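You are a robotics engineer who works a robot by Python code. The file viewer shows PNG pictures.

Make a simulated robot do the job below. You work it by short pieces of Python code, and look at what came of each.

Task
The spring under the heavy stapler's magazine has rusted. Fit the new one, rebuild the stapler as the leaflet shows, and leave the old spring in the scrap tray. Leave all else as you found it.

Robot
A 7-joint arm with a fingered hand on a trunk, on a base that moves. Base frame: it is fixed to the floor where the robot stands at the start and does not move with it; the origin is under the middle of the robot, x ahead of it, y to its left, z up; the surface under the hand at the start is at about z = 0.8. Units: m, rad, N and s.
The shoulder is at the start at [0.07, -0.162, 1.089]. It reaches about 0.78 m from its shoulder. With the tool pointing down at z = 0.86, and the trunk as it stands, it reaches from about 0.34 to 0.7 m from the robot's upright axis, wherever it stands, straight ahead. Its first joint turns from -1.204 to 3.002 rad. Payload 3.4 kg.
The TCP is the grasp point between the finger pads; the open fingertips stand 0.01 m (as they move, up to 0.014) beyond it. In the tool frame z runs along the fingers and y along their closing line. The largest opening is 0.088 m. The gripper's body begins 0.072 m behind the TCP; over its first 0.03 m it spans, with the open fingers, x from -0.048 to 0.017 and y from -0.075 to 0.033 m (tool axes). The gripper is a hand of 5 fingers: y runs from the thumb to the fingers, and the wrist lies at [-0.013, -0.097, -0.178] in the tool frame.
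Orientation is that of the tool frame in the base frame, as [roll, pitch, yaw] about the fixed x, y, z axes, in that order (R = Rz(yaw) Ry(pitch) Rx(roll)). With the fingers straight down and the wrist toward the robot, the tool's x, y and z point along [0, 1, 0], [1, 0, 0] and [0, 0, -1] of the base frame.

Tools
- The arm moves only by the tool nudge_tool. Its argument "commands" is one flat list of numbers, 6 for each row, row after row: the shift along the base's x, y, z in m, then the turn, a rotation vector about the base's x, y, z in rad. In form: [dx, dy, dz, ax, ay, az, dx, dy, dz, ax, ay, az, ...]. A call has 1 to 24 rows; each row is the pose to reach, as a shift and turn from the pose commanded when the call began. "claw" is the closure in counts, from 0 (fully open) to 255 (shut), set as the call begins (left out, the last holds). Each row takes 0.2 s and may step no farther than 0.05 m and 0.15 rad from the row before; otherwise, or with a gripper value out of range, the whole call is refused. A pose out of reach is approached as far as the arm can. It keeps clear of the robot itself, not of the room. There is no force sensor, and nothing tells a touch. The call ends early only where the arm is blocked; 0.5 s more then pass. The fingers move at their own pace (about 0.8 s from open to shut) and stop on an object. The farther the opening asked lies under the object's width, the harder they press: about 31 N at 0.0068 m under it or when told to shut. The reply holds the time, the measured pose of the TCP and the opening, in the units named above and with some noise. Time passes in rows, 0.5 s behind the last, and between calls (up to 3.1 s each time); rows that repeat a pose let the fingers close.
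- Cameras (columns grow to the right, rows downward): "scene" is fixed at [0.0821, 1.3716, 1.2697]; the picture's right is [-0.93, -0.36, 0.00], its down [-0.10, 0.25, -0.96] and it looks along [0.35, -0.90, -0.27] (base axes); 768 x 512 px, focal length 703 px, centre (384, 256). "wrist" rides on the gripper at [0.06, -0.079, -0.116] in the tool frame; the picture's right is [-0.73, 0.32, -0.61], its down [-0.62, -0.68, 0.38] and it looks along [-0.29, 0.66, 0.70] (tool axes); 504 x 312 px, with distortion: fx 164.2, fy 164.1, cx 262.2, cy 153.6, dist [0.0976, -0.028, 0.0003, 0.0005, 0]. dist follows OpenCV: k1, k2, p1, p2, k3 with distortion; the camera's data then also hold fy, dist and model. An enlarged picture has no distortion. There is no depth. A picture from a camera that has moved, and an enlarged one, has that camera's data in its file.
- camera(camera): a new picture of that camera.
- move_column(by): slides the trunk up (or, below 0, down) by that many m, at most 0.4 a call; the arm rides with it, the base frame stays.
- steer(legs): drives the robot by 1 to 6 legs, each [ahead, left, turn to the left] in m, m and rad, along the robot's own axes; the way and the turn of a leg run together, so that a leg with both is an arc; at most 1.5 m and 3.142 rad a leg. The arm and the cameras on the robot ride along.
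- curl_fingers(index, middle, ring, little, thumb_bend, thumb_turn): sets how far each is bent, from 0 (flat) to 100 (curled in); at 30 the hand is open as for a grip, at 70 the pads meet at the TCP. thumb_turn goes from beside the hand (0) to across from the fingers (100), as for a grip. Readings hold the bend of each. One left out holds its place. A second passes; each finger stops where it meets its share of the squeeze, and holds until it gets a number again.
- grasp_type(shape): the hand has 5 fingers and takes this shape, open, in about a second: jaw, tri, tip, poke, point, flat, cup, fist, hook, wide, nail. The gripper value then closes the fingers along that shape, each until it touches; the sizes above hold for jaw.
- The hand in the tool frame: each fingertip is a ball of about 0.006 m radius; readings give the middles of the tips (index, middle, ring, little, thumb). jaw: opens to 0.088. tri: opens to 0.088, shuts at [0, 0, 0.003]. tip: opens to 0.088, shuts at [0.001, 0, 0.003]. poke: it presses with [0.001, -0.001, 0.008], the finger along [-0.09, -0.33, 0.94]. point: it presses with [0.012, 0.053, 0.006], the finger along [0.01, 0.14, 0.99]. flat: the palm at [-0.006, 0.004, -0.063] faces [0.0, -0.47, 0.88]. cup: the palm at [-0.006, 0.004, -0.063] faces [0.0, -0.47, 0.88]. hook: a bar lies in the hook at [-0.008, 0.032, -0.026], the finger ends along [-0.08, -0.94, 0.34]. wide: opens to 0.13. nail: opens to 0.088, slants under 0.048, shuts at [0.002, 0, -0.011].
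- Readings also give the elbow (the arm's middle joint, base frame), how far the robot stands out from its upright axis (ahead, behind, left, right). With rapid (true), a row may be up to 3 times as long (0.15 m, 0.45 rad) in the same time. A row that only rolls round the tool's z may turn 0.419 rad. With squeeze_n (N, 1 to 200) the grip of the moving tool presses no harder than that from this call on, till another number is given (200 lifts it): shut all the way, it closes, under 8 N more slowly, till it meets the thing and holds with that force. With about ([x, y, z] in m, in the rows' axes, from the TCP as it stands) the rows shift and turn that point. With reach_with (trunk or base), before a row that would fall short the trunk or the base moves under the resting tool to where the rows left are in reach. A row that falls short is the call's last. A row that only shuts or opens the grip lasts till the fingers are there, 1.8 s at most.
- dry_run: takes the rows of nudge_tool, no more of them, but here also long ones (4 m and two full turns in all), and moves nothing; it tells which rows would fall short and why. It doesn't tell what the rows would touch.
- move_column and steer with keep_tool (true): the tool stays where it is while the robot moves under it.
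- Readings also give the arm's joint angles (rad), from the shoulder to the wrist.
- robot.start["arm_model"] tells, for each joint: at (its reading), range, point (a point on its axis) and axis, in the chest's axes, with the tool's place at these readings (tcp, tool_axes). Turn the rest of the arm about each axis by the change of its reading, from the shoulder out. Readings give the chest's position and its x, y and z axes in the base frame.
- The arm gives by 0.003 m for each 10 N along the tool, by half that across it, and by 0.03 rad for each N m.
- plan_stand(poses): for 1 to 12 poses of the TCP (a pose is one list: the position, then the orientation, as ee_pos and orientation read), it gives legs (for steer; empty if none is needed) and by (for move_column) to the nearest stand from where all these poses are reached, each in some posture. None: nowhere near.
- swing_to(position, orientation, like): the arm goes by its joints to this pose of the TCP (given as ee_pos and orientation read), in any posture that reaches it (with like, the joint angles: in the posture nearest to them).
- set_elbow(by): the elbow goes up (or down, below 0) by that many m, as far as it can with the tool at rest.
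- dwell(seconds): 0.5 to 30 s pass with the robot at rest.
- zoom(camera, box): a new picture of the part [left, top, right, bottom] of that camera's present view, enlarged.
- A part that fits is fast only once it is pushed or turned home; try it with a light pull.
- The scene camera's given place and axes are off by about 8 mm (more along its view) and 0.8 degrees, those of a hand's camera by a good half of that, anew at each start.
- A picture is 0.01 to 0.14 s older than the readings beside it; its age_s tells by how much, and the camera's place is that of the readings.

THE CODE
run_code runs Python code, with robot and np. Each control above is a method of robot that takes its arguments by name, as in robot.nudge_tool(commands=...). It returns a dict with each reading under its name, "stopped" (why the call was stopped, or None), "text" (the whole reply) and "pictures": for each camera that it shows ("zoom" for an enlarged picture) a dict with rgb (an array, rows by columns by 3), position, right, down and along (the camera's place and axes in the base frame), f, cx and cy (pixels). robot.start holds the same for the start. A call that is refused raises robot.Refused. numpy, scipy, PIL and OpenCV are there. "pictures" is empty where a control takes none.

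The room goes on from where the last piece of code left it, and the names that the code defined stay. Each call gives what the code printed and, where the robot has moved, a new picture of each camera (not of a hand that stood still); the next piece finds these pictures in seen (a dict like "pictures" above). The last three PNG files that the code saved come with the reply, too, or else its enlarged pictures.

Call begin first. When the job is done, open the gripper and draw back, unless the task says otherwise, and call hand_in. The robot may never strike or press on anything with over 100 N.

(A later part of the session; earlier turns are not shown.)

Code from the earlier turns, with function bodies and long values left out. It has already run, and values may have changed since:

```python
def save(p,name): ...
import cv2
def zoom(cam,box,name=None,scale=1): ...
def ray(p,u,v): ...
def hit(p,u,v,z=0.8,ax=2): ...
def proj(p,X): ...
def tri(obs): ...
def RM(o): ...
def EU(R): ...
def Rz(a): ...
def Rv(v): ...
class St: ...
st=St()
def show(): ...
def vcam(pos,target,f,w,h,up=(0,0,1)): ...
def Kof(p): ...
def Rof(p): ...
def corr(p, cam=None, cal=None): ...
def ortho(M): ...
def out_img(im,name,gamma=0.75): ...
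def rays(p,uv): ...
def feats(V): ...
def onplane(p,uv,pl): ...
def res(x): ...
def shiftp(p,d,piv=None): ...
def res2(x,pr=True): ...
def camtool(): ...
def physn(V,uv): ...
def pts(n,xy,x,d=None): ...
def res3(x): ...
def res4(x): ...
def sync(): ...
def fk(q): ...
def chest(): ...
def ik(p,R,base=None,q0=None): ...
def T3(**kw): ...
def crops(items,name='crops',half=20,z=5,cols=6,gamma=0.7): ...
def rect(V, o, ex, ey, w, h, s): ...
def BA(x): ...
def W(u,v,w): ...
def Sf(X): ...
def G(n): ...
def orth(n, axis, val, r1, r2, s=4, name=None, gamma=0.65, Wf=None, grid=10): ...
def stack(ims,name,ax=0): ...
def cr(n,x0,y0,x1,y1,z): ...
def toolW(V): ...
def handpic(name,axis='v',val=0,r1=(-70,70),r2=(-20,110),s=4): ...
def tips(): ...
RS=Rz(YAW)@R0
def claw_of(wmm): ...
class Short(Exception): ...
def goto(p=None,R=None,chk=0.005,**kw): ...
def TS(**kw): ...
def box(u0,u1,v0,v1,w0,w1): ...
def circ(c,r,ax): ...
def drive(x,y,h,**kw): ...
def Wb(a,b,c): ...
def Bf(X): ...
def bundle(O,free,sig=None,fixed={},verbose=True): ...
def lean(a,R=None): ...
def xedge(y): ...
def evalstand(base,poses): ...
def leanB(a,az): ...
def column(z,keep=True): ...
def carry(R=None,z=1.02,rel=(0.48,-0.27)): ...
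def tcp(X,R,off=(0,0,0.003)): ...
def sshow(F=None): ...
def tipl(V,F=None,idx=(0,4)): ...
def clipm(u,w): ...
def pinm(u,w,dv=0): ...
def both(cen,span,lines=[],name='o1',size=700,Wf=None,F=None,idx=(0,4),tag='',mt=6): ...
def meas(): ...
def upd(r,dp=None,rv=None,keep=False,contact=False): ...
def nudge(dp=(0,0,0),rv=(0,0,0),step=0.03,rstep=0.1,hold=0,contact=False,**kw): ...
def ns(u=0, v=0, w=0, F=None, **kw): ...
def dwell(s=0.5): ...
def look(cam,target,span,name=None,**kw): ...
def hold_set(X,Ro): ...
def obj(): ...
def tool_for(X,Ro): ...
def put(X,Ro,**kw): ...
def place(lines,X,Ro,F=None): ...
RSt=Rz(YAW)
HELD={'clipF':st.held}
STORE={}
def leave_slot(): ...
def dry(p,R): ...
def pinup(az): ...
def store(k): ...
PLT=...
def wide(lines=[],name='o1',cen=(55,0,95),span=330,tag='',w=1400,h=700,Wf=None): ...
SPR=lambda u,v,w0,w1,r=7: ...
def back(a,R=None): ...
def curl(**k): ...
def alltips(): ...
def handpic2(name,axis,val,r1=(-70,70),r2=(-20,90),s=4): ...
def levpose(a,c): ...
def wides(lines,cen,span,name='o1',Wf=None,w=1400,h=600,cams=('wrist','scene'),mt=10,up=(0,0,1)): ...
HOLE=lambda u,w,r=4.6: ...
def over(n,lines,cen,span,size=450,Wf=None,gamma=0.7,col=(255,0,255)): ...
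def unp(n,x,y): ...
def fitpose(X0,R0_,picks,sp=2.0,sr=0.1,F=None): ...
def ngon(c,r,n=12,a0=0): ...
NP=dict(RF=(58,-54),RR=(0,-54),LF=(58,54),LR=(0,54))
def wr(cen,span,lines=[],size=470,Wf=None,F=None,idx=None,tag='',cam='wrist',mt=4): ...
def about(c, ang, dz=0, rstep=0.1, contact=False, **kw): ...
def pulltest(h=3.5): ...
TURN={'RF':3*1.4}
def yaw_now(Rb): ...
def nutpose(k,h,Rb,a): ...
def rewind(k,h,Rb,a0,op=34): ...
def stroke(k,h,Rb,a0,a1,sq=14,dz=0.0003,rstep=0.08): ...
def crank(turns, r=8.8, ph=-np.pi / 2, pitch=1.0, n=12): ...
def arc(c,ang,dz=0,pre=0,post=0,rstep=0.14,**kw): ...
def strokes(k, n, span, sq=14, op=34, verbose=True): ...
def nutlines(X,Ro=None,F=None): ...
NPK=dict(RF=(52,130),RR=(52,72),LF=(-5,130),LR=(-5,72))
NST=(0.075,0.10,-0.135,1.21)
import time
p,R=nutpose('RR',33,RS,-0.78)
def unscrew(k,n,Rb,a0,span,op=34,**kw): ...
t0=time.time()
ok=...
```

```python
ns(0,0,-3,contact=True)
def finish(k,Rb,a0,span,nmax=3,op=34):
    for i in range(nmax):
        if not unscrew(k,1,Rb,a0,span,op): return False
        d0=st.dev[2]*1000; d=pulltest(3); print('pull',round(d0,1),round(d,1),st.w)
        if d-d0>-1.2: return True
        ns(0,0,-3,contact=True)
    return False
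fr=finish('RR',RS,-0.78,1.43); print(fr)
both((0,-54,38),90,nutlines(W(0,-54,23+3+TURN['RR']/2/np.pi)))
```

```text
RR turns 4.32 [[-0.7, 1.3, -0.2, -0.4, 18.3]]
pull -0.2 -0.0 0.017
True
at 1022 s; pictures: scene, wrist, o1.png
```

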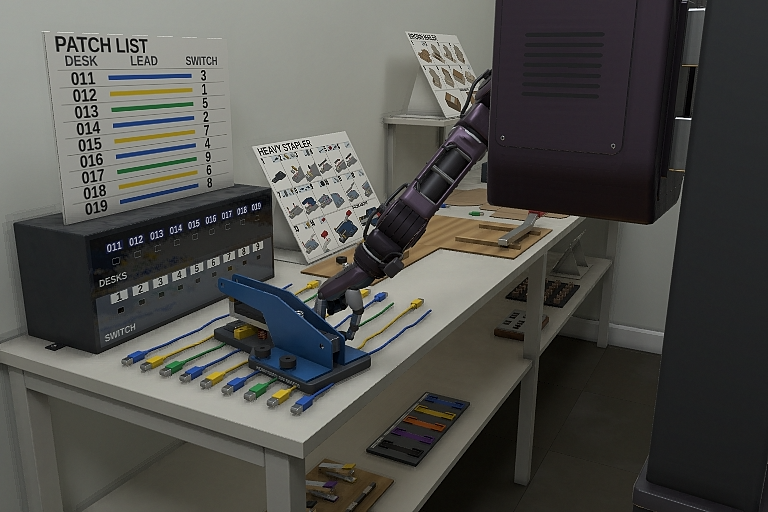

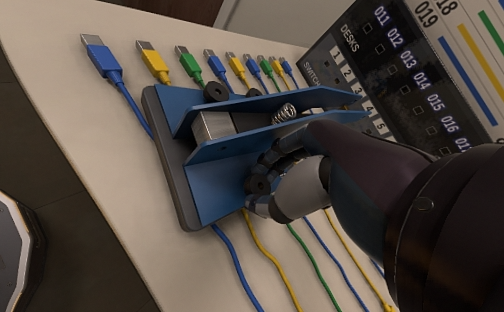

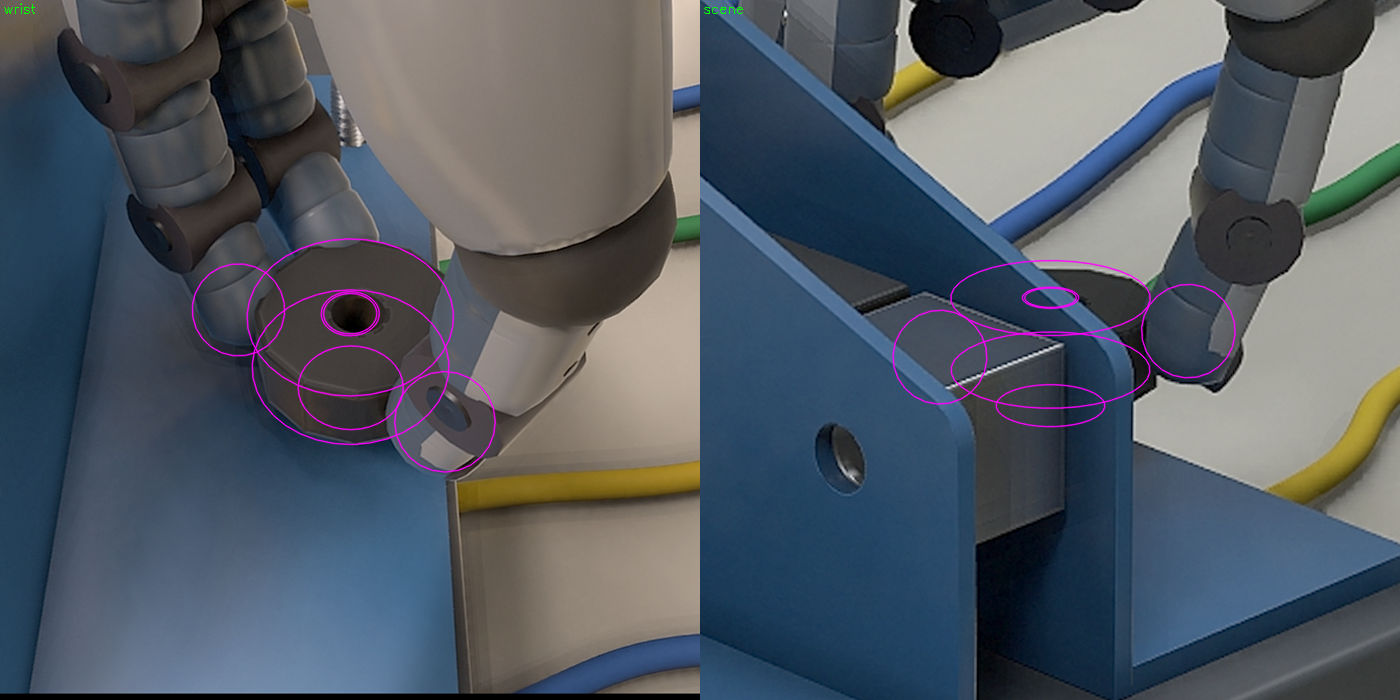

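```python
def liftnut(k):
    h=23+3+TURN[k]/2/np.pi
    for i in range(4):
        ns(0,0,2.5,contact=True); h+=2.5
        if st.dev[2]<-0.002: print('catch',st.dev); return False
    hold_set(W(*NP[k],h-0.3),RSt); HELD['n'+k]=st.held; print(k,(st.held[0]*1000).round(1),st.w)
    return st.w>0.011
def parknut(k,Ro=None):
    Ro=RSt if Ro is None else Ro
    carry(z=1.0); drive(*NST[:3]); column(NST[3])
    put(Wb(*NPK[k],90),Ro); put(Wb(*NPK[k],20),Ro,step=0.02); put(Wb(*NPK[k],9),Ro,step=0.005)
    return wr((*NPK[k],16),80,nutlines(*obj(),Bf),Wf=Wb,size=600,mt=6)
if liftnut('RR'):
    im0=wr((0,-54,45),55,nutlines(*obj()),size=600,mt=6,tag='_nRR')
    ns(0,-10,40,step=0.015); ns(0,-30,70,step=0.03)
    im=parknut('RR'); stack([im0,im],'o1',1); print(st.w)
```

```text
RR [-0.  -0.3 13.7] 0.018
0.0168
at 1040 s; pictures: scene, wrist, o1.png
```

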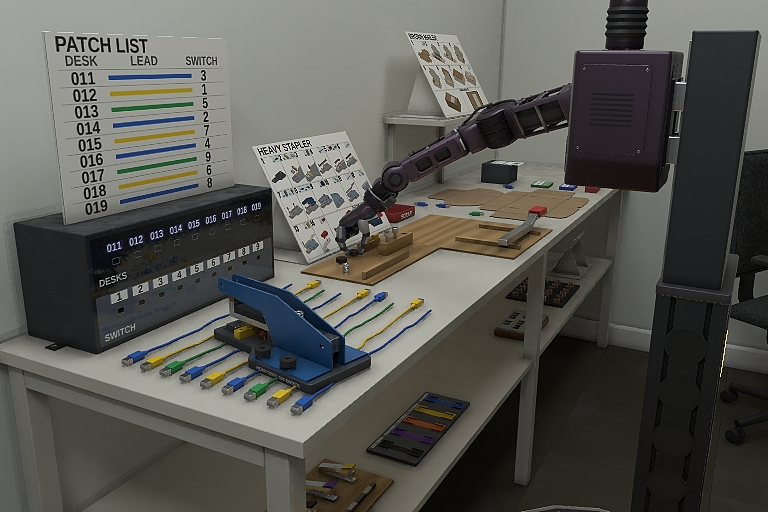

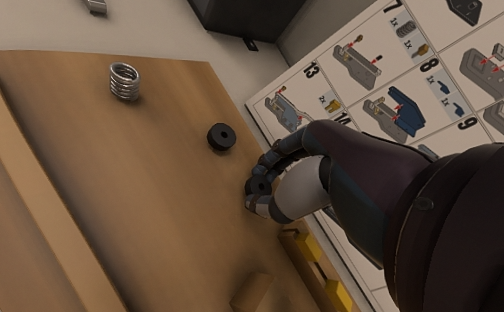

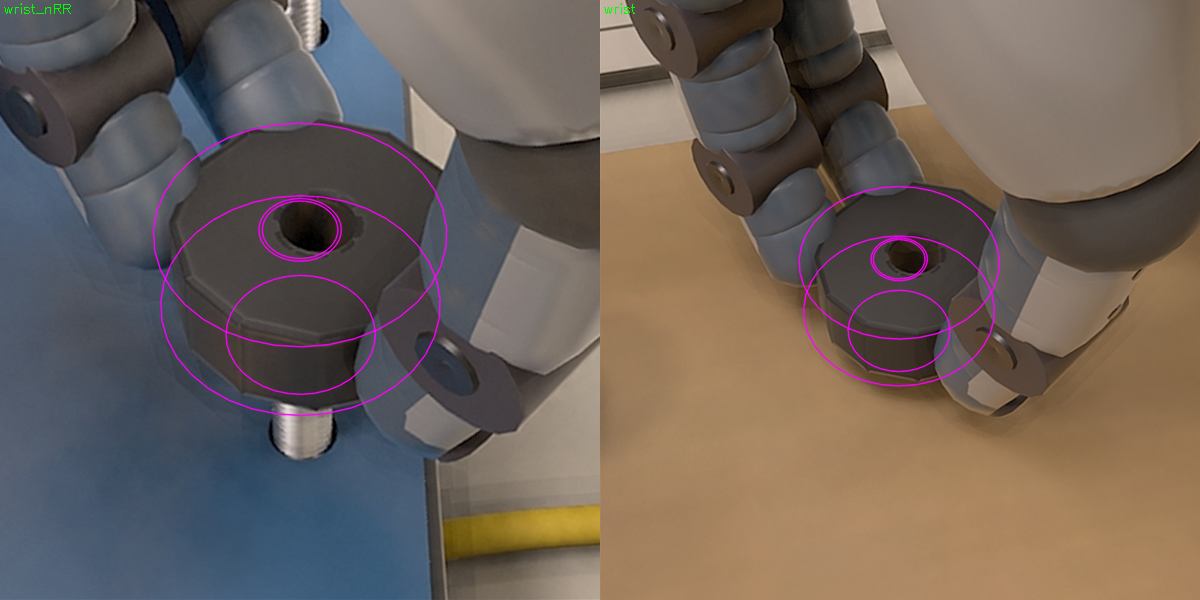

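```python
def setnut(k,c=5.5):
    while Bf(obj()[0])[2]>c+0.5:
        ns(0,0,-1,contact=True); print(Bf(obj()[0]).round(1),np.round(st.dev@RSt*1000,1))
        if st.dev[2]>0.0018: break
    store('n'+k); STORE['n'+k]['held']=st.held
    nudge(claw=claw_of(34),hold=3)
    im=wr((*NPK[k],14),60,nutlines(Wb(*NPK[k],6),None,Bf),Wf=Wb,size=600,mt=6,tag='_n%sst'%k)
    ns(0,0,25,step=0.008)
    im2=wr((*NPK[k],14),60,nutlines(Wb(*NPK[k],6),None,Bf),Wf=Wb,size=600,mt=6)
    stack([im,im2],'o1',1)
setnut('RR')
ns(0,0,90,step=0.03)
```

```text
[52.1 72.2  8.4] [0.9 0.5 0. ]
[52.1 72.2  7.4] [ 0.1  0.6 -0.1]
[52.1 72.2  6.4] [-0.3  0.3  0.7]
[52.1 72.2  5.4] [0.5 1.6 0.8]
at 1046 s; pictures: scene, wrist, o1.png
```

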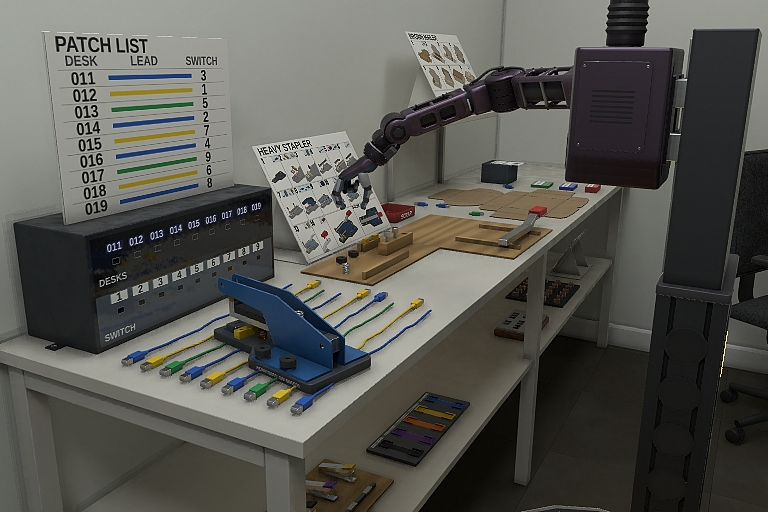

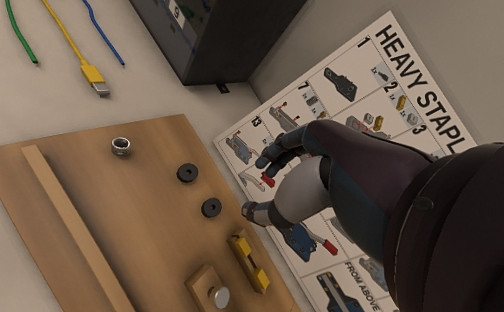

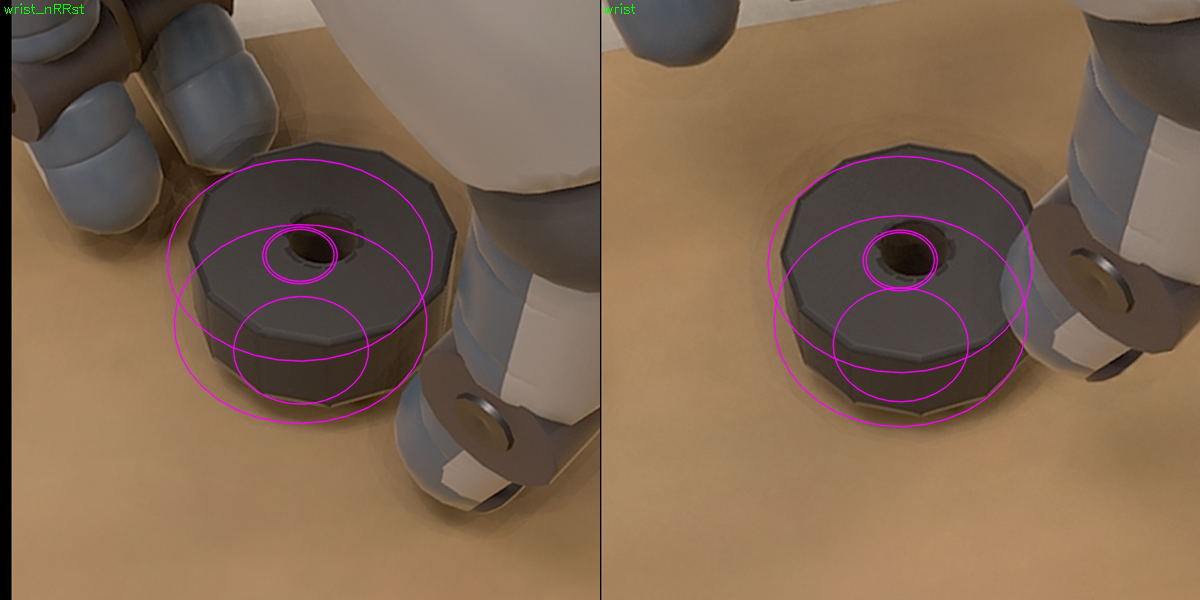

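```python
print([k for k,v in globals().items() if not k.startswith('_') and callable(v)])
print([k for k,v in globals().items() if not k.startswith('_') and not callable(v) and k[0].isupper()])
RLn=lean(0.35)
for k in ('LF','LR'):
  for S in [(0.14,0.78,-0.2,1.29),(0.16,0.85,-0.4,1.29),(0.19,0.92,-0.6,1.30),(0.19,0.92,-0.6,1.36),(0.22,0.98,-0.7,1.30),(0.30,1.0,-0.9,1.30)]:
    print(k,S,evalstand(S,[nutpose(k,35,RLn,a) for a in (-1.1,-0.9,-0.6,-0.3,0,0.4,0.65,0.85)]))
```

```text
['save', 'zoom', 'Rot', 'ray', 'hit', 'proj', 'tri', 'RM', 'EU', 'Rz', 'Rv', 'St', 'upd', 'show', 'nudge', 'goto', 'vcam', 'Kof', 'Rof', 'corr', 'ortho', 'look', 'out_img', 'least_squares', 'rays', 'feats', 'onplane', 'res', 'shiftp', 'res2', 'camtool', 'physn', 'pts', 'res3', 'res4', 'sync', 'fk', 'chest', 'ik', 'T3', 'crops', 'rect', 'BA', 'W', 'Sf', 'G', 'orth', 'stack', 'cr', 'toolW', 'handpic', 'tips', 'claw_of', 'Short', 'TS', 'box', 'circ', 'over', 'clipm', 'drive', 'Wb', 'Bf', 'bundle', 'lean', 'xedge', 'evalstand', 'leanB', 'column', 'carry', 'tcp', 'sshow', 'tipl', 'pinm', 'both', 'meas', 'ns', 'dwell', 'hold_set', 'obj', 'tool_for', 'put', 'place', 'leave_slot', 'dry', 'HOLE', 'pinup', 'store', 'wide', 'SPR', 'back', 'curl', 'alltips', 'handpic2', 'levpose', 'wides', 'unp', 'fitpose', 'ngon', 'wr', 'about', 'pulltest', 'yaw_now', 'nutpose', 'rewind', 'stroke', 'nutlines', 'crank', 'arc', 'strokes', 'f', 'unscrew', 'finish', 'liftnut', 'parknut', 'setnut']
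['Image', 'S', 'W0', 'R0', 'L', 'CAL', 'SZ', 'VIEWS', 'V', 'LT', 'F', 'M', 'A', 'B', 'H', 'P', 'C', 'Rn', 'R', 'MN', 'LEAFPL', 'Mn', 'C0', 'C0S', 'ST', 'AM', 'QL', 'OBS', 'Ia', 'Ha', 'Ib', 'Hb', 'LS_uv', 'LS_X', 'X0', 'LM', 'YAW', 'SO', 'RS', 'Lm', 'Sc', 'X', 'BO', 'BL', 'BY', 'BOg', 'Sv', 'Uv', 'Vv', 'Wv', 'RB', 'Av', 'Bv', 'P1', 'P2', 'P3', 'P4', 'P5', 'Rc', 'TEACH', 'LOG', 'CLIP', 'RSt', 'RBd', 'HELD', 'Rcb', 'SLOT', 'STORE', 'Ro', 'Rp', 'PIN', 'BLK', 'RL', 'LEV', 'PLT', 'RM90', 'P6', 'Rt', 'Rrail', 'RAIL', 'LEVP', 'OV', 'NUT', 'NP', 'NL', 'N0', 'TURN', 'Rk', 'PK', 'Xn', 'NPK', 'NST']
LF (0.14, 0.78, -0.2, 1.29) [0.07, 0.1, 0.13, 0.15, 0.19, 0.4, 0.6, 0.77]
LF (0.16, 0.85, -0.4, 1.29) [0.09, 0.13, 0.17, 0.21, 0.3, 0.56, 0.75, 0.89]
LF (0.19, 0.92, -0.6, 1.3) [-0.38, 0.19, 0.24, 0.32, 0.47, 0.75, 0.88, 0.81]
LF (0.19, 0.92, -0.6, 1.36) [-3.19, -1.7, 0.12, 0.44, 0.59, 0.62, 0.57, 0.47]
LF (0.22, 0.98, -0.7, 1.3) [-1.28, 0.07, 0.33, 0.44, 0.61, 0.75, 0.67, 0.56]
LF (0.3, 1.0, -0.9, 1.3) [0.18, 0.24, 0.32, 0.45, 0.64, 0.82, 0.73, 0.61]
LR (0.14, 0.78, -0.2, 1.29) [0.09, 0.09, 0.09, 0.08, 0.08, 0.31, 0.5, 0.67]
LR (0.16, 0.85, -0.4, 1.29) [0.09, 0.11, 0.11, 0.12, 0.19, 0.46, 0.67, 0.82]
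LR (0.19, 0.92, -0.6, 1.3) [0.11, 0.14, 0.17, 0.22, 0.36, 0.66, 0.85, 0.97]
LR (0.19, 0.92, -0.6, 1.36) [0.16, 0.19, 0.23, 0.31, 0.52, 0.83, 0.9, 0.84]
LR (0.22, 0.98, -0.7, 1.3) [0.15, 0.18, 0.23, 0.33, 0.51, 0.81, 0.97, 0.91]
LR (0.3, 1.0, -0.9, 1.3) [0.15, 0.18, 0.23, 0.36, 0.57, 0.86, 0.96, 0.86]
at 1046 s; pictures: none, as the robot has not moved
```

```python
def chain(pts,n=5):
    out=[]
    for a,b in zip(pts[:-1],pts[1:]):
        for t in np.linspace(0,1,n): out.append(np.array(a)*(1-t)+np.array(b)*t)
    return out
def handmodel(op=34):
    o=op/2+6; S=[]
    for x in (7.5,-7.5): S+=chain([(x,o,3,6.5),(x*1.1,o+9,-12,7.5),(x*1.25,o+15,-33,8),(x*1.4-1,24,-66,9)])
    S+=chain([(0,-o,1,6.5),(0,-o-8,-18,8),(0,-o-15,-45,10),(0,-40,-80,19)])
    S+=chain([(-24,22,-66,9),(-23,12,-38,8),(-21,-6,-40,7),(-21,-4,-55,6)])
    S+=chain([(-39,20,-70,9),(-36,10,-45,8),(-32,-5,-46,7),(-31,-4,-59,6)])
    for x in (-38,-15,7):
        for y,z in ((23,-82),(0,-82),(-30,-82),(-50,-90),(-65,-102)): S.append(np.array((x,y,z,10.)))
    return np.array(S)
from matplotlib.path import Path as MP
PROF=np.array([(x[0],x[2]) for x in PLT[0]]+[(-52,20)],float)
def segd(P,poly):
    d=np.full(len(P),1e9)
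    for a,b in zip(poly,np.roll(poly,-1,0)):
        t=np.clip((P-a)@(b-a)/((b-a)@(b-a)),0,1); d=np.minimum(d,np.linalg.norm(P-a-t[:,None]*(b-a),axis=1))
    return np.where(MP(poly).contains_points(P),0,d)
def clear(p,R,op=34,sides=(14,-14)):
    H=handmodel(op); P=np.array([Sf(p+R@h[:3]/1000) for h in H]); d2=segd(P[:,[0,2]],PROF); best=(1e9,0)
    for v in sides:
        d=np.hypot(d2,np.maximum(abs(P[:,1]-v)-1.5,0))-H[:,3]; i=d.argmin(); best=min(best,(round(d[i],1),tuple(H[i,:3].round(0))))
    return best
A_=np.arange(-1.2,1.11,0.2)
print(A_.round(1))
print('RF',[clear(*nutpose('RF',33,RS,a))[0] for a in A_])
for ln in (0.2,0.3,0.35,0.45):
    for k in ('LF','LR'): print(ln,k,[float(clear(*nutpose(k,33,lean(ln),a))[0]) for a in A_])
```

```text
Traceback (most recent call last):
  File "code119", line 15, in <module>
    from matplotlib.path import Path as MP
ModuleNotFoundError: No module named 'matplotlib'
at 1046 s; pictures: none, as the robot has not moved
```

```python
PROF=np.array([(x[0],x[2]) for x in PLT[0]]+[(-52,20)],np.float32)
def segd(P,poly): return np.array([max(0,-cv2.pointPolygonTest(poly,(float(a),float(b)),True)) for a,b in P])
def clear(p,R,op=34,sides=(14,-14)):
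    H=handmodel(op); P=np.array([Sf(p+R@h[:3]/1000) for h in H]); d2=segd(P[:,[0,2]],PROF); best=(1e9,0)
    for v in sides:
        d=np.hypot(d2,np.maximum(abs(P[:,1]-v)-1.5,0))-H[:,3]; i=d.argmin(); best=min(best,(round(float(d[i]),1),tuple(H[i,:3].round(0))))
    return best
A_=np.arange(-1.2,1.11,0.2)
print(A_.round(1))
print('RF',[clear(*nutpose('RF',33,RS,a))[0] for a in A_])
for ln in (0.2,0.3,0.35,0.45):
    for k in ('LF','LR'): print(ln,k,[float(clear(*nutpose(k,33,lean(ln),a))[0]) for a in A_])
```

```text
[-1.2 -1.  -0.8 -0.6 -0.4 -0.2 -0.   0.2  0.4  0.6  0.8  1. ]
RF [-11.6, -8.1, -3.4, 2.7, 9.5, 16.8, 20.0, 13.6, 6.8, 0.9, -3.9, -7.2]
0.2 LF [-6.4, -3.2, -0.2, -1.1, -0.1, 2.4, 4.8, 7.4, 9.9, 10.5, 5.9, -1.0]
0.2 LR [-6.4, -3.2, 1.2, 3.7, 2.7, 3.1, 4.8, 7.4, 9.9, 11.3, 9.3, 3.2]
0.3 LF [-5.1, -1.2, 3.8, 5.5, 7.1, 8.6, 10.3, 12.8, 15.0, 15.8, 10.3, 2.4]
0.3 LR [-5.1, -1.2, 3.8, 8.4, 8.0, 8.6, 10.3, 12.8, 15.2, 15.9, 12.1, 5.7]
0.35 LF [-4.4, -0.2, 5.1, 8.7, 10.3, 11.3, 13.1, 15.6, 17.7, 18.2, 12.4, 4.1]
0.35 LR [-4.4, -0.2, 5.1, 10.3, 10.6, 11.5, 13.2, 15.6, 17.9, 18.3, 13.4, 6.8]
0.45 LF [-3.0, 1.8, 6.8, 11.7, 15.7, 17.0, 19.0, 21.3, 23.0, 20.2, 15.2, 7.3]
0.45 LR [-3.0, 1.8, 6.8, 11.7, 16.0, 17.2, 19.0, 21.4, 23.5, 20.2, 15.2, 8.9]
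at 1046 s; pictures: none, as the robot has not moved
```

```python
RLn=lean(0.33); LST=(0.19,0.92,-0.6,1.31)
def to_left():
    carry(RS,z=1.02); column(LST[3]); drive(0.08,0.80,-0.135); drive(*LST[:3])
to_left()
p,R=nutpose('LR',150,RLn,-0.8); goto(p,R)
p,R=nutpose('LR',52,RLn,-0.8); goto(p,R,step=0.02)
show(); both((0,54,50),150,nutlines(W(0,54,23)))
```

```text
t 1059.6 p [0.5427 0.5098 0.8558] rpy [3.138, 0.331, 0.413] w 0.0353 q [ 1.311  0.199 -2.276  1.232  0.909 -1.265  1.934] base [0.1889, 0.9212, -0.599] chest z 1.3102
at 1060 s; pictures: scene, wrist, o1.png
```

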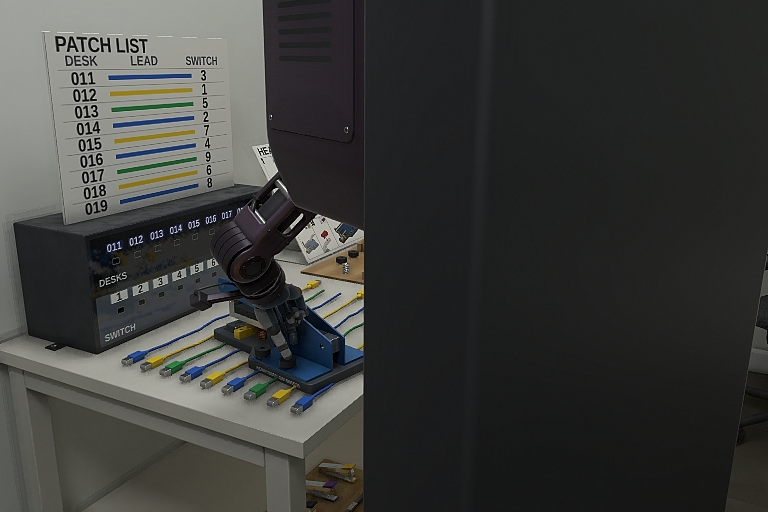

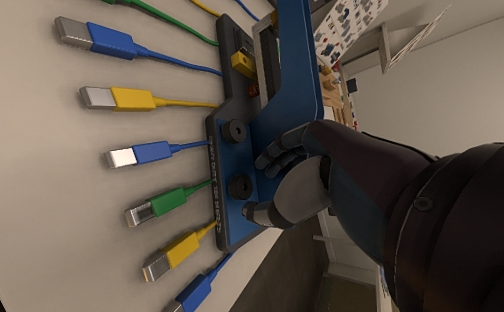

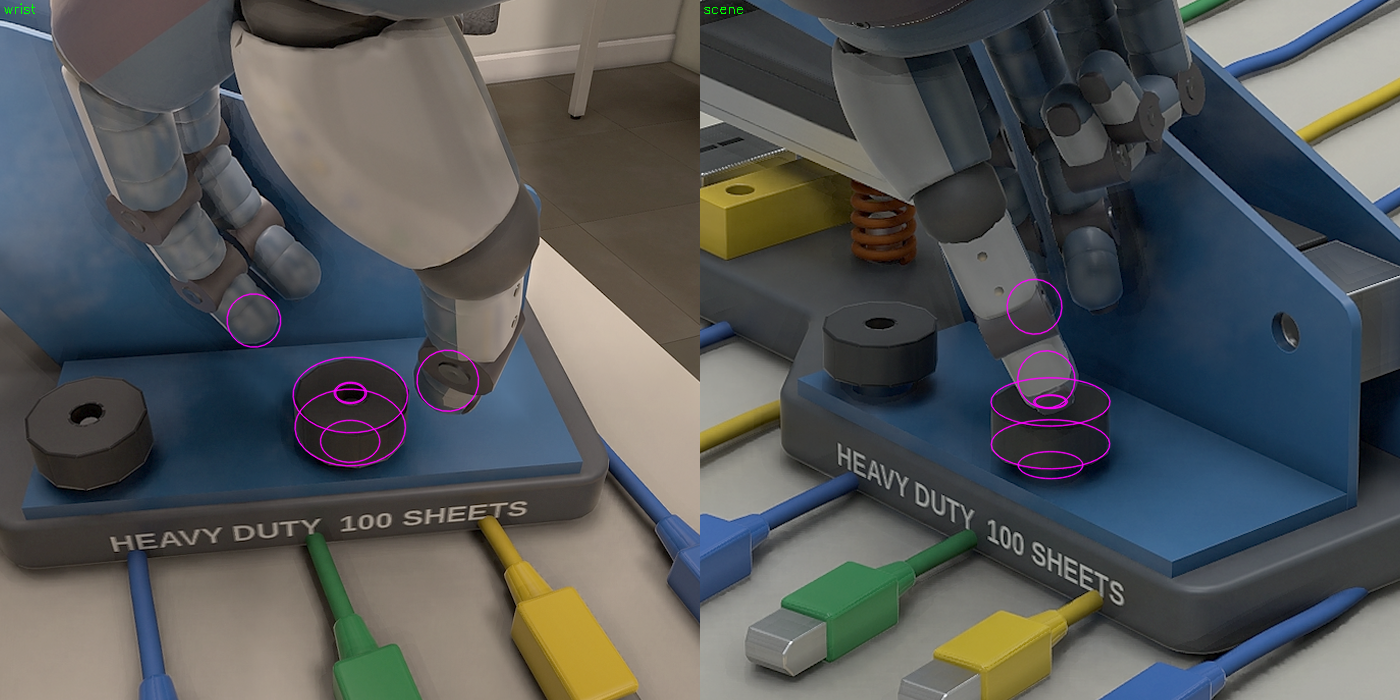

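```python
p,R=nutpose('LR',33,RLn,-0.8); goto(p,R,step=0.005); print(st.dev*1000)
ims=[wr((0,54,36),80,nutlines(W(0,54,23)),size=480,mt=6,cam=c) for c in ('wrist','scene')]
TURN['LR']=0
ok=strokes('LR',1,1.66); print(ok); alltips(); show()
ims2=[wr((0,54,36),80,nutlines(W(0,54,23)),size=480,mt=6,cam=c) for c in ('wrist','scene')]
stack([np.hstack(ims),np.hstack(ims2)],'o1')
```

```text
[ 0.7336 -0.8529  0.5307]
LR turns 0.26 [[0.7, 1.0, 0.4, 7.3, 15.0]]
True
[[6.7, 12.0, 4.2], [-7.8, 12.0, 3.0], [-21.1, -3.8, -55.6], [-31.0, -4.5, -59.6], [-1.8, -18.2, 1.9]] [64.0, 65.0, 100.0, 100.0, 60.0, 100.0]
t 1065.2 p [0.5427 0.5113 0.8363] rpy [3.139, 0.326, 2.086] w 0.015 q [ 1.246  0.614 -2.215  1.374 -0.061 -0.14   1.105] base [0.1888, 0.9212, -0.599] chest z 1.31
at 1065 s; pictures: scene, wrist, o1.png
```

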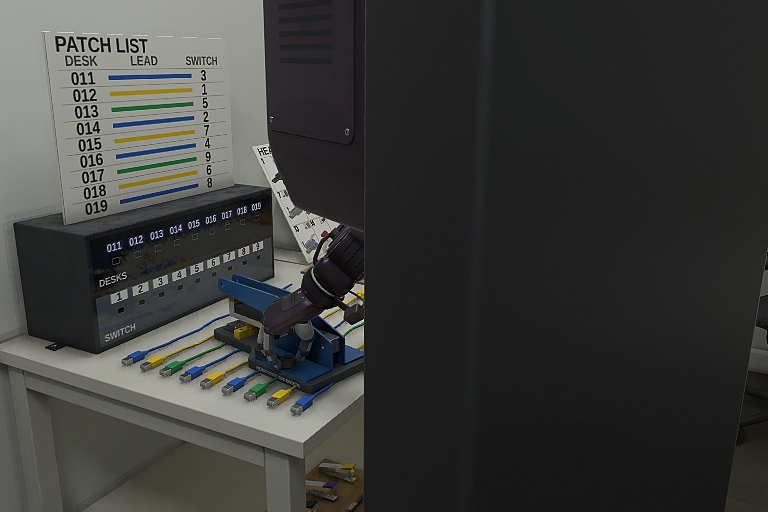

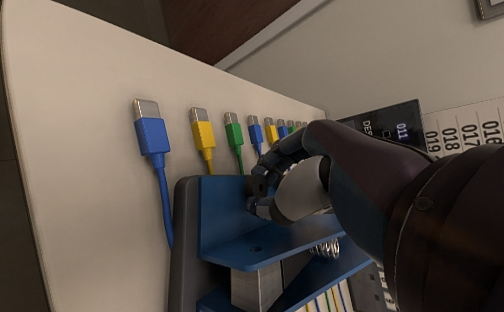

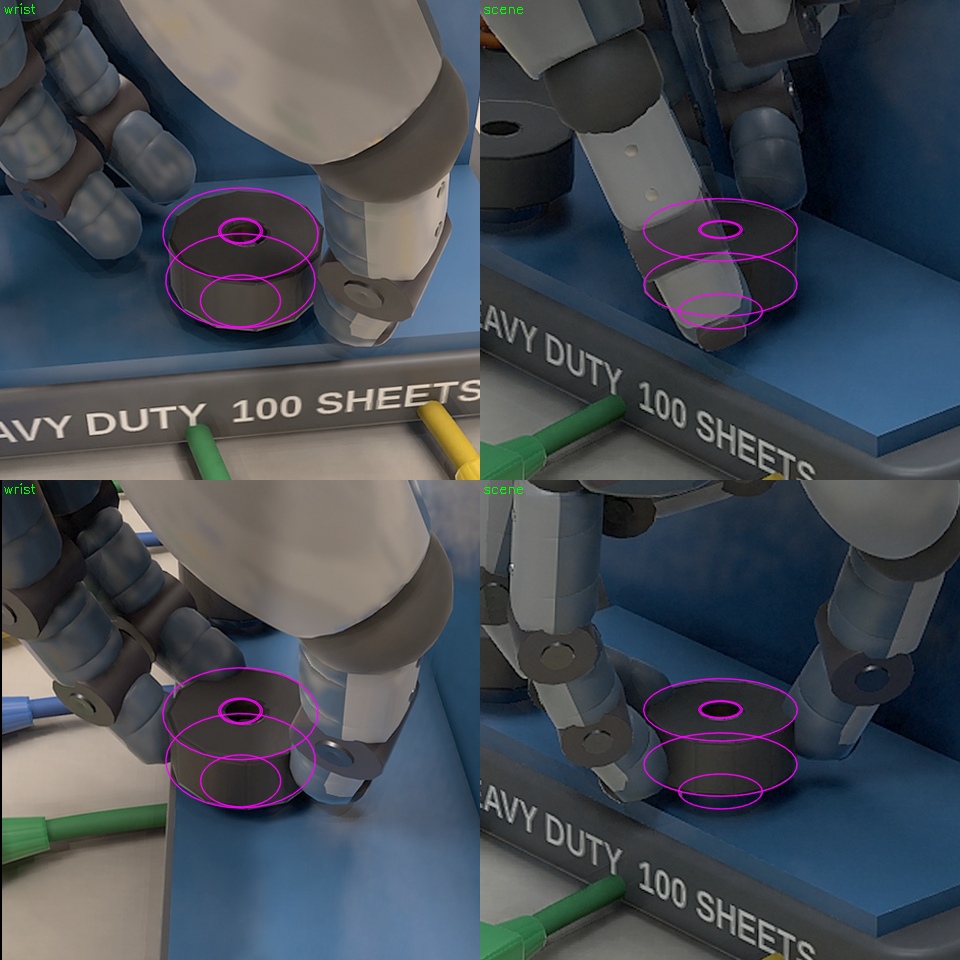

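```python
print(unscrew('LR',7,RLn,-0.8,1.66))
both((0,54,36),80,nutlines(W(0,54,23+TURN['LR']/2/np.pi)),size=600)
```

```text
LR turns 2.11 [[-0.7, 2.1, 0.9, 5.9, 17.1], [-0.1, 1.0, -0.5, 6.1, 17.5], [-0.3, 0.4, -0.4, 6.5, 14.8], [1.1, 2.5, 0.0, 1.8, 15.7], [0.6, 2.1, 0.7, 5.4, 17.5], [0.2, 2.2, 0.8, 11.8, 16.9], [0.4, 0.5, -0.9, 6.5, 18.0]]
True
at 1124 s; pictures: scene, wrist, o1.png
```

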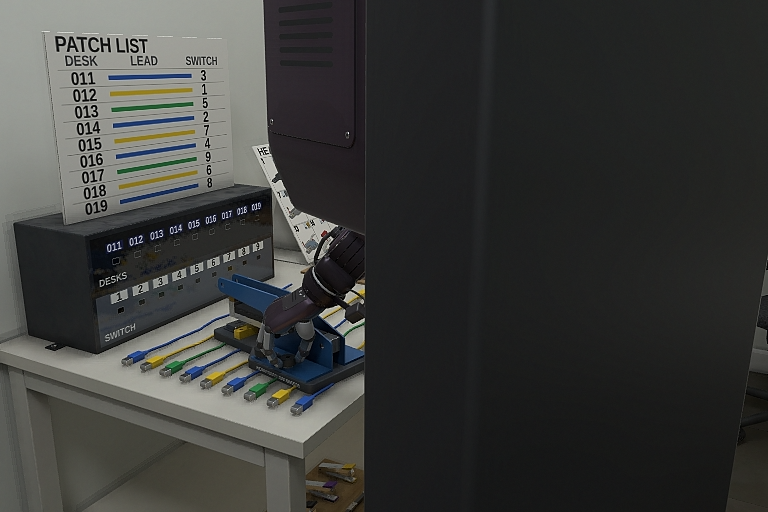

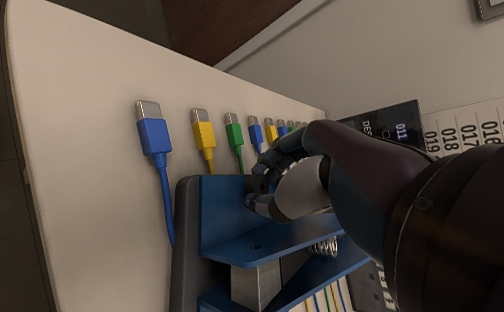

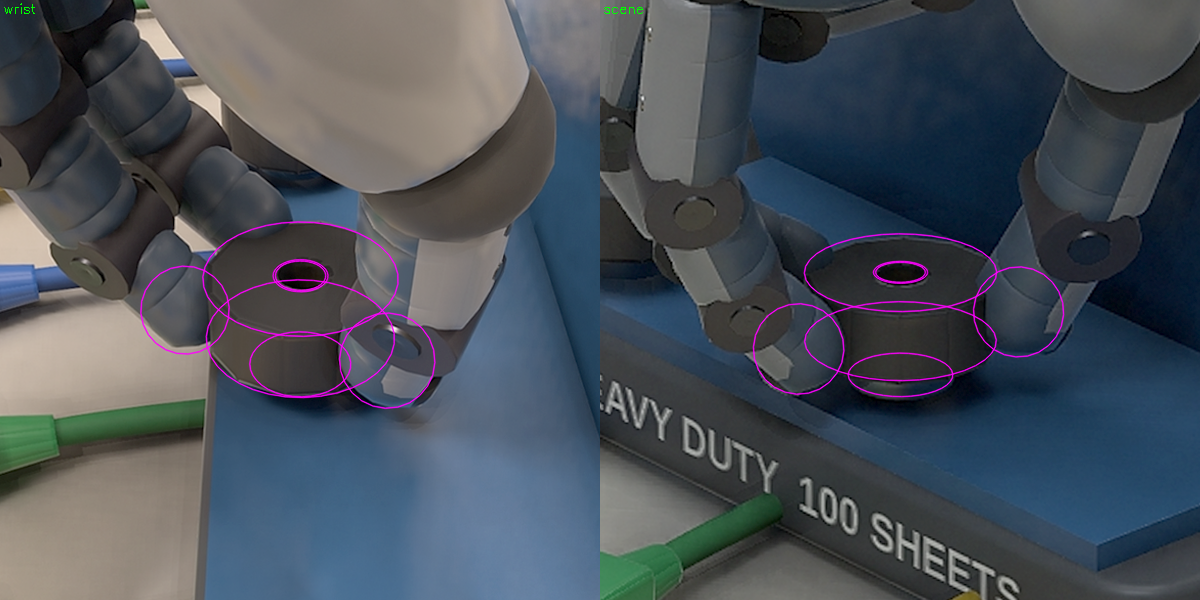

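```python
NOFF=[0,-0.0015,0.003]
def nutpose(k,h,Rb,a):
    R=Rz(a)@Rb; return tcp(W(*NP[k],h),R,NOFF),R
ok=unscrew('LR',7,RLn,-0.8,1.66)
if ok: print(finish('LR',RLn,-0.8,1.66))
both((0,54,38),80,nutlines(W(0,54,26+TURN['LR']/2/np.pi)),size=600)
```

```text
LR turns 3.96 [[0.1, 1.9, -0.5, 7.7, 17.8], [0.7, 0.3, 0.7, 6.2, 18.1], [0.7, 0.2, -0.2, 3.6, 14.7], [1.0, 0.7, 0.9, 3.7, 14.3], [1.6, 0.8, 0.1, 4.2, 14.0], [0.5, 1.0, -0.2, 9.0, 16.6], [1.2, 1.0, -0.0, 10.5, 14.0]]
LR turns 4.23 [[0.3, 1.2, -0.8, 2.5, 14.3]]
pull -0.8 0.3 0.0143
True
at 1194 s; pictures: scene, wrist, o1.png
```

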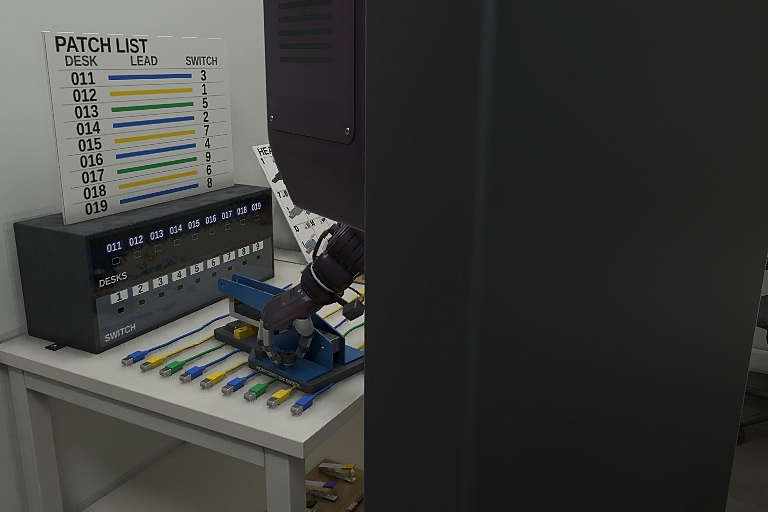

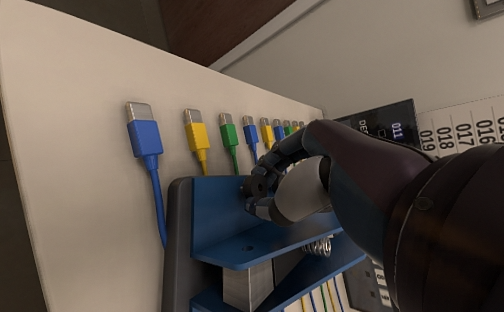

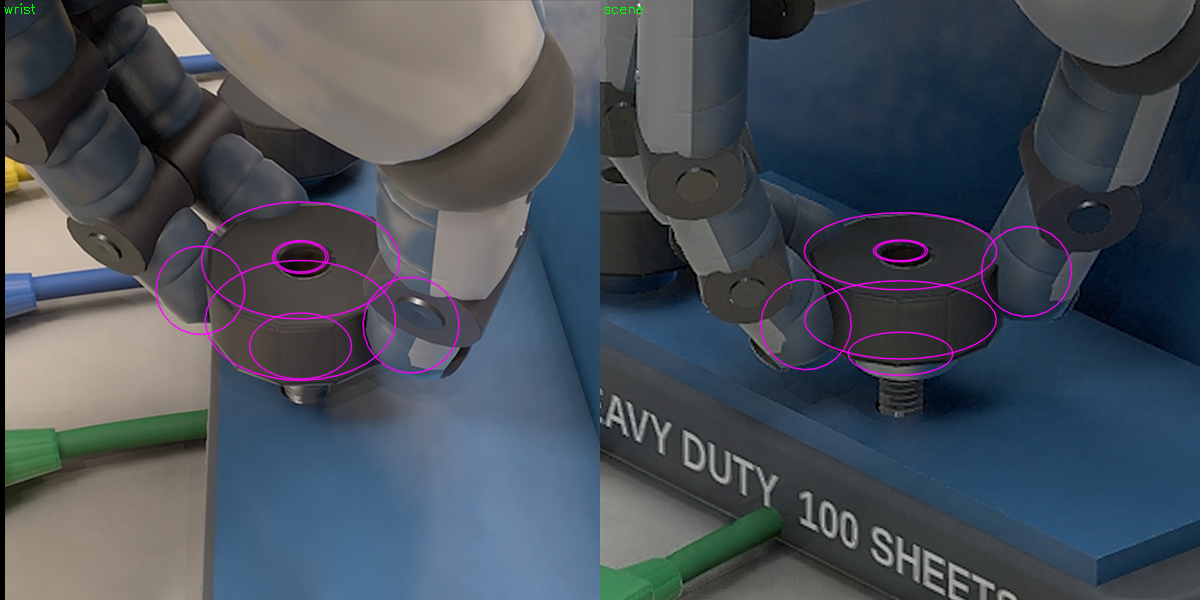

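```python
ok=liftnut('LR'); print(ok)
both((0,54,42),70,nutlines(*obj()),size=600,tag='_nLR',idx=None)
print([evalstand(NST,[tool_for(Wb(*NPK[k],c),Rz(a)@RSt) for c in (6.5,130)]) for k in ('LR','LF') for a in (0,-0.3,-0.6)])
```

```text
LR [ 3.9 -1.9 12.6] 0.0142
True
[[0.65, 0.51], [0.48, 0.38], [0.34, 0.28], [0.58, 0.46], [0.42, 0.35], [0.3, 0.26]]
at 1197 s; pictures: scene, wrist, o1.png
```

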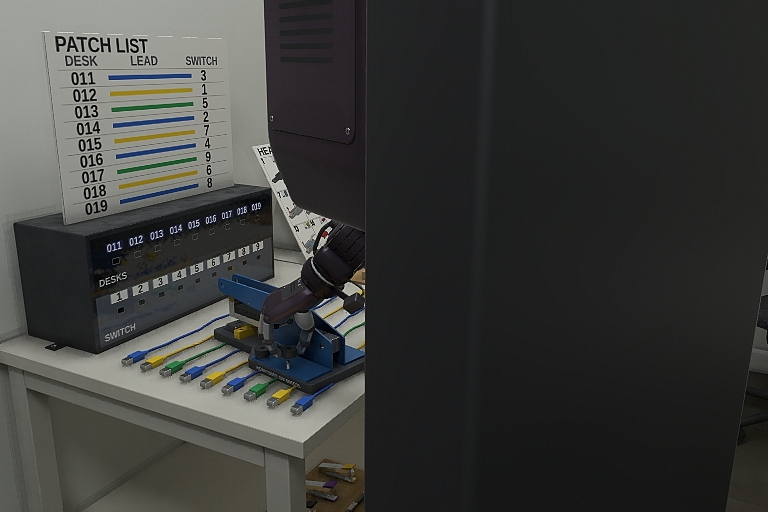

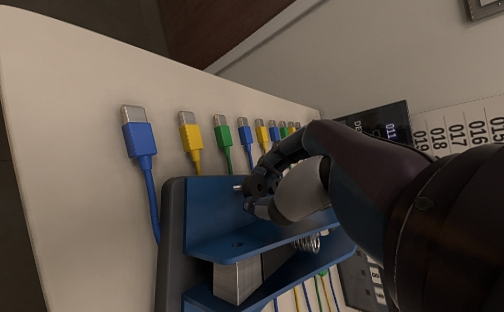

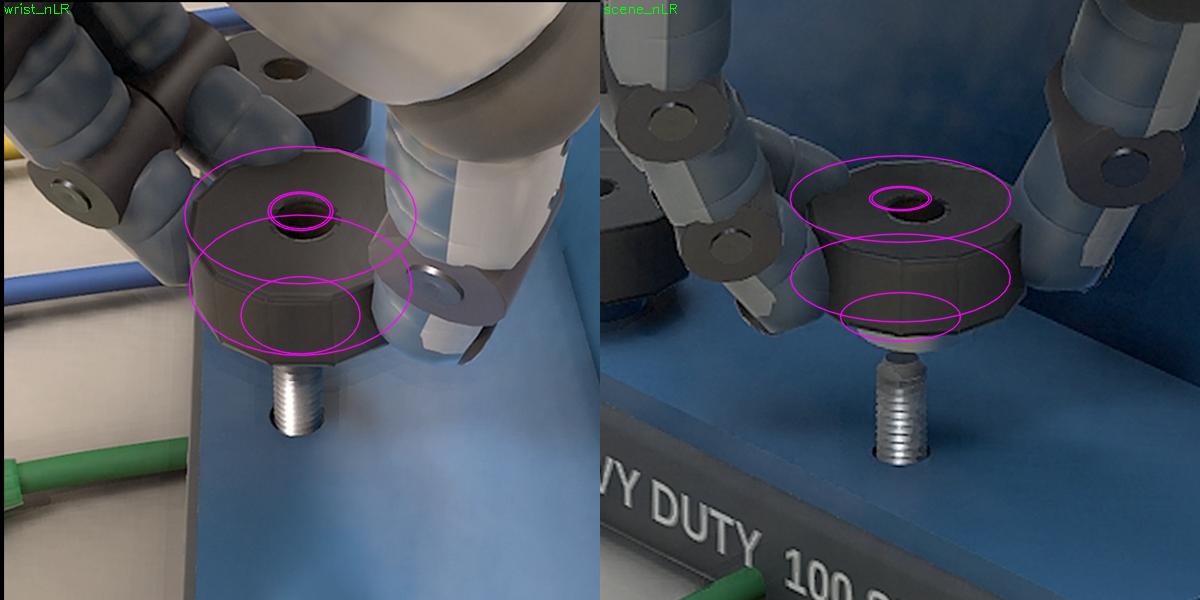

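```python
X,Ro=fitpose(*obj(),[((0,0,15),'wrist_nLR',(303,221)),((0,0,15),'scene_nLR',(317,208))],sr=0.01); hold_set(X,Ro)
ns(0,10,40,step=0.012); ns(0,10,90,step=0.025); print(st.w)
def from_left():
    carry(z=1.02); drive(0.08,0.80,-0.135)
from_left(); print(st.w)
im=parknut('LR',Rz(-0.1)@RSt); stack([im],'o1'); print(st.w)
```

```text
shift [-2.2  -0.35 -0.28] rot deg [ 0.01 -0.05  0.  ] res mm [ 0.1   0.37 -0.25 -0.33]
0.0138
0.0137
0.0134
at 1216 s; pictures: scene, wrist, o1.png
```

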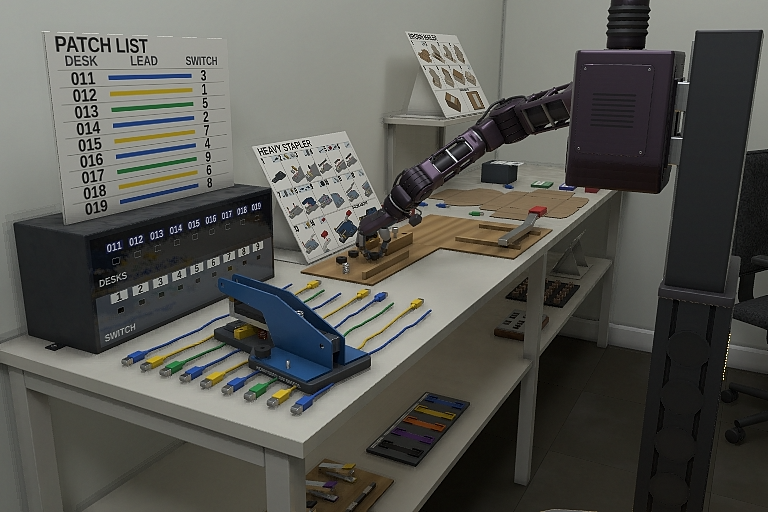

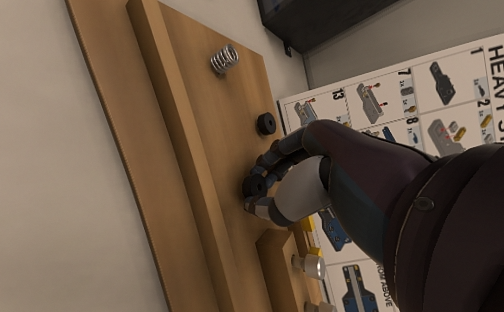

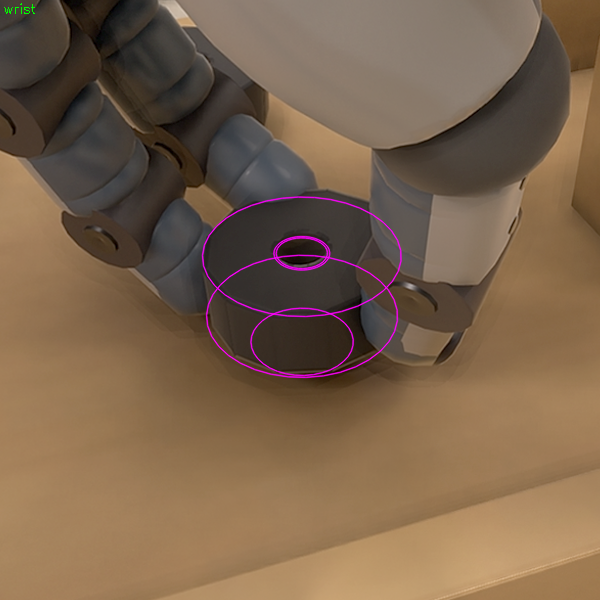

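```python
setnut('LR')
ns(0,0,100,step=0.03)
to_left()
p,R=nutpose('LF',160,RLn,-0.8); goto(p,R)
p,R=nutpose('LF',50,RLn,-0.8); goto(p,R,step=0.02)
show(); both((58,54,50),150,nutlines(W(58,54,23)),name='o2')
```

```text
[-5.2 71.9  8. ] [-0.   1.2  0.5]
[-5.2 71.9  7. ] [-0.   0.5  0.7]
[-5.2 71.9  6. ] [ 0.1 -0.5  1. ]
[-5.2 71.9  5. ] [-0.4  0.2  0.9]
t 1237.5 p [0.5986 0.4904 0.8529] rpy [3.139, 0.325, 0.421] w 0.0344 q [ 1.246  0.075 -2.204  0.852  0.984 -1.171  1.682] base [0.1897, 0.916, -0.598] chest z 1.3052
at 1238 s; pictures: scene, wrist, o1.png, o2.png
```

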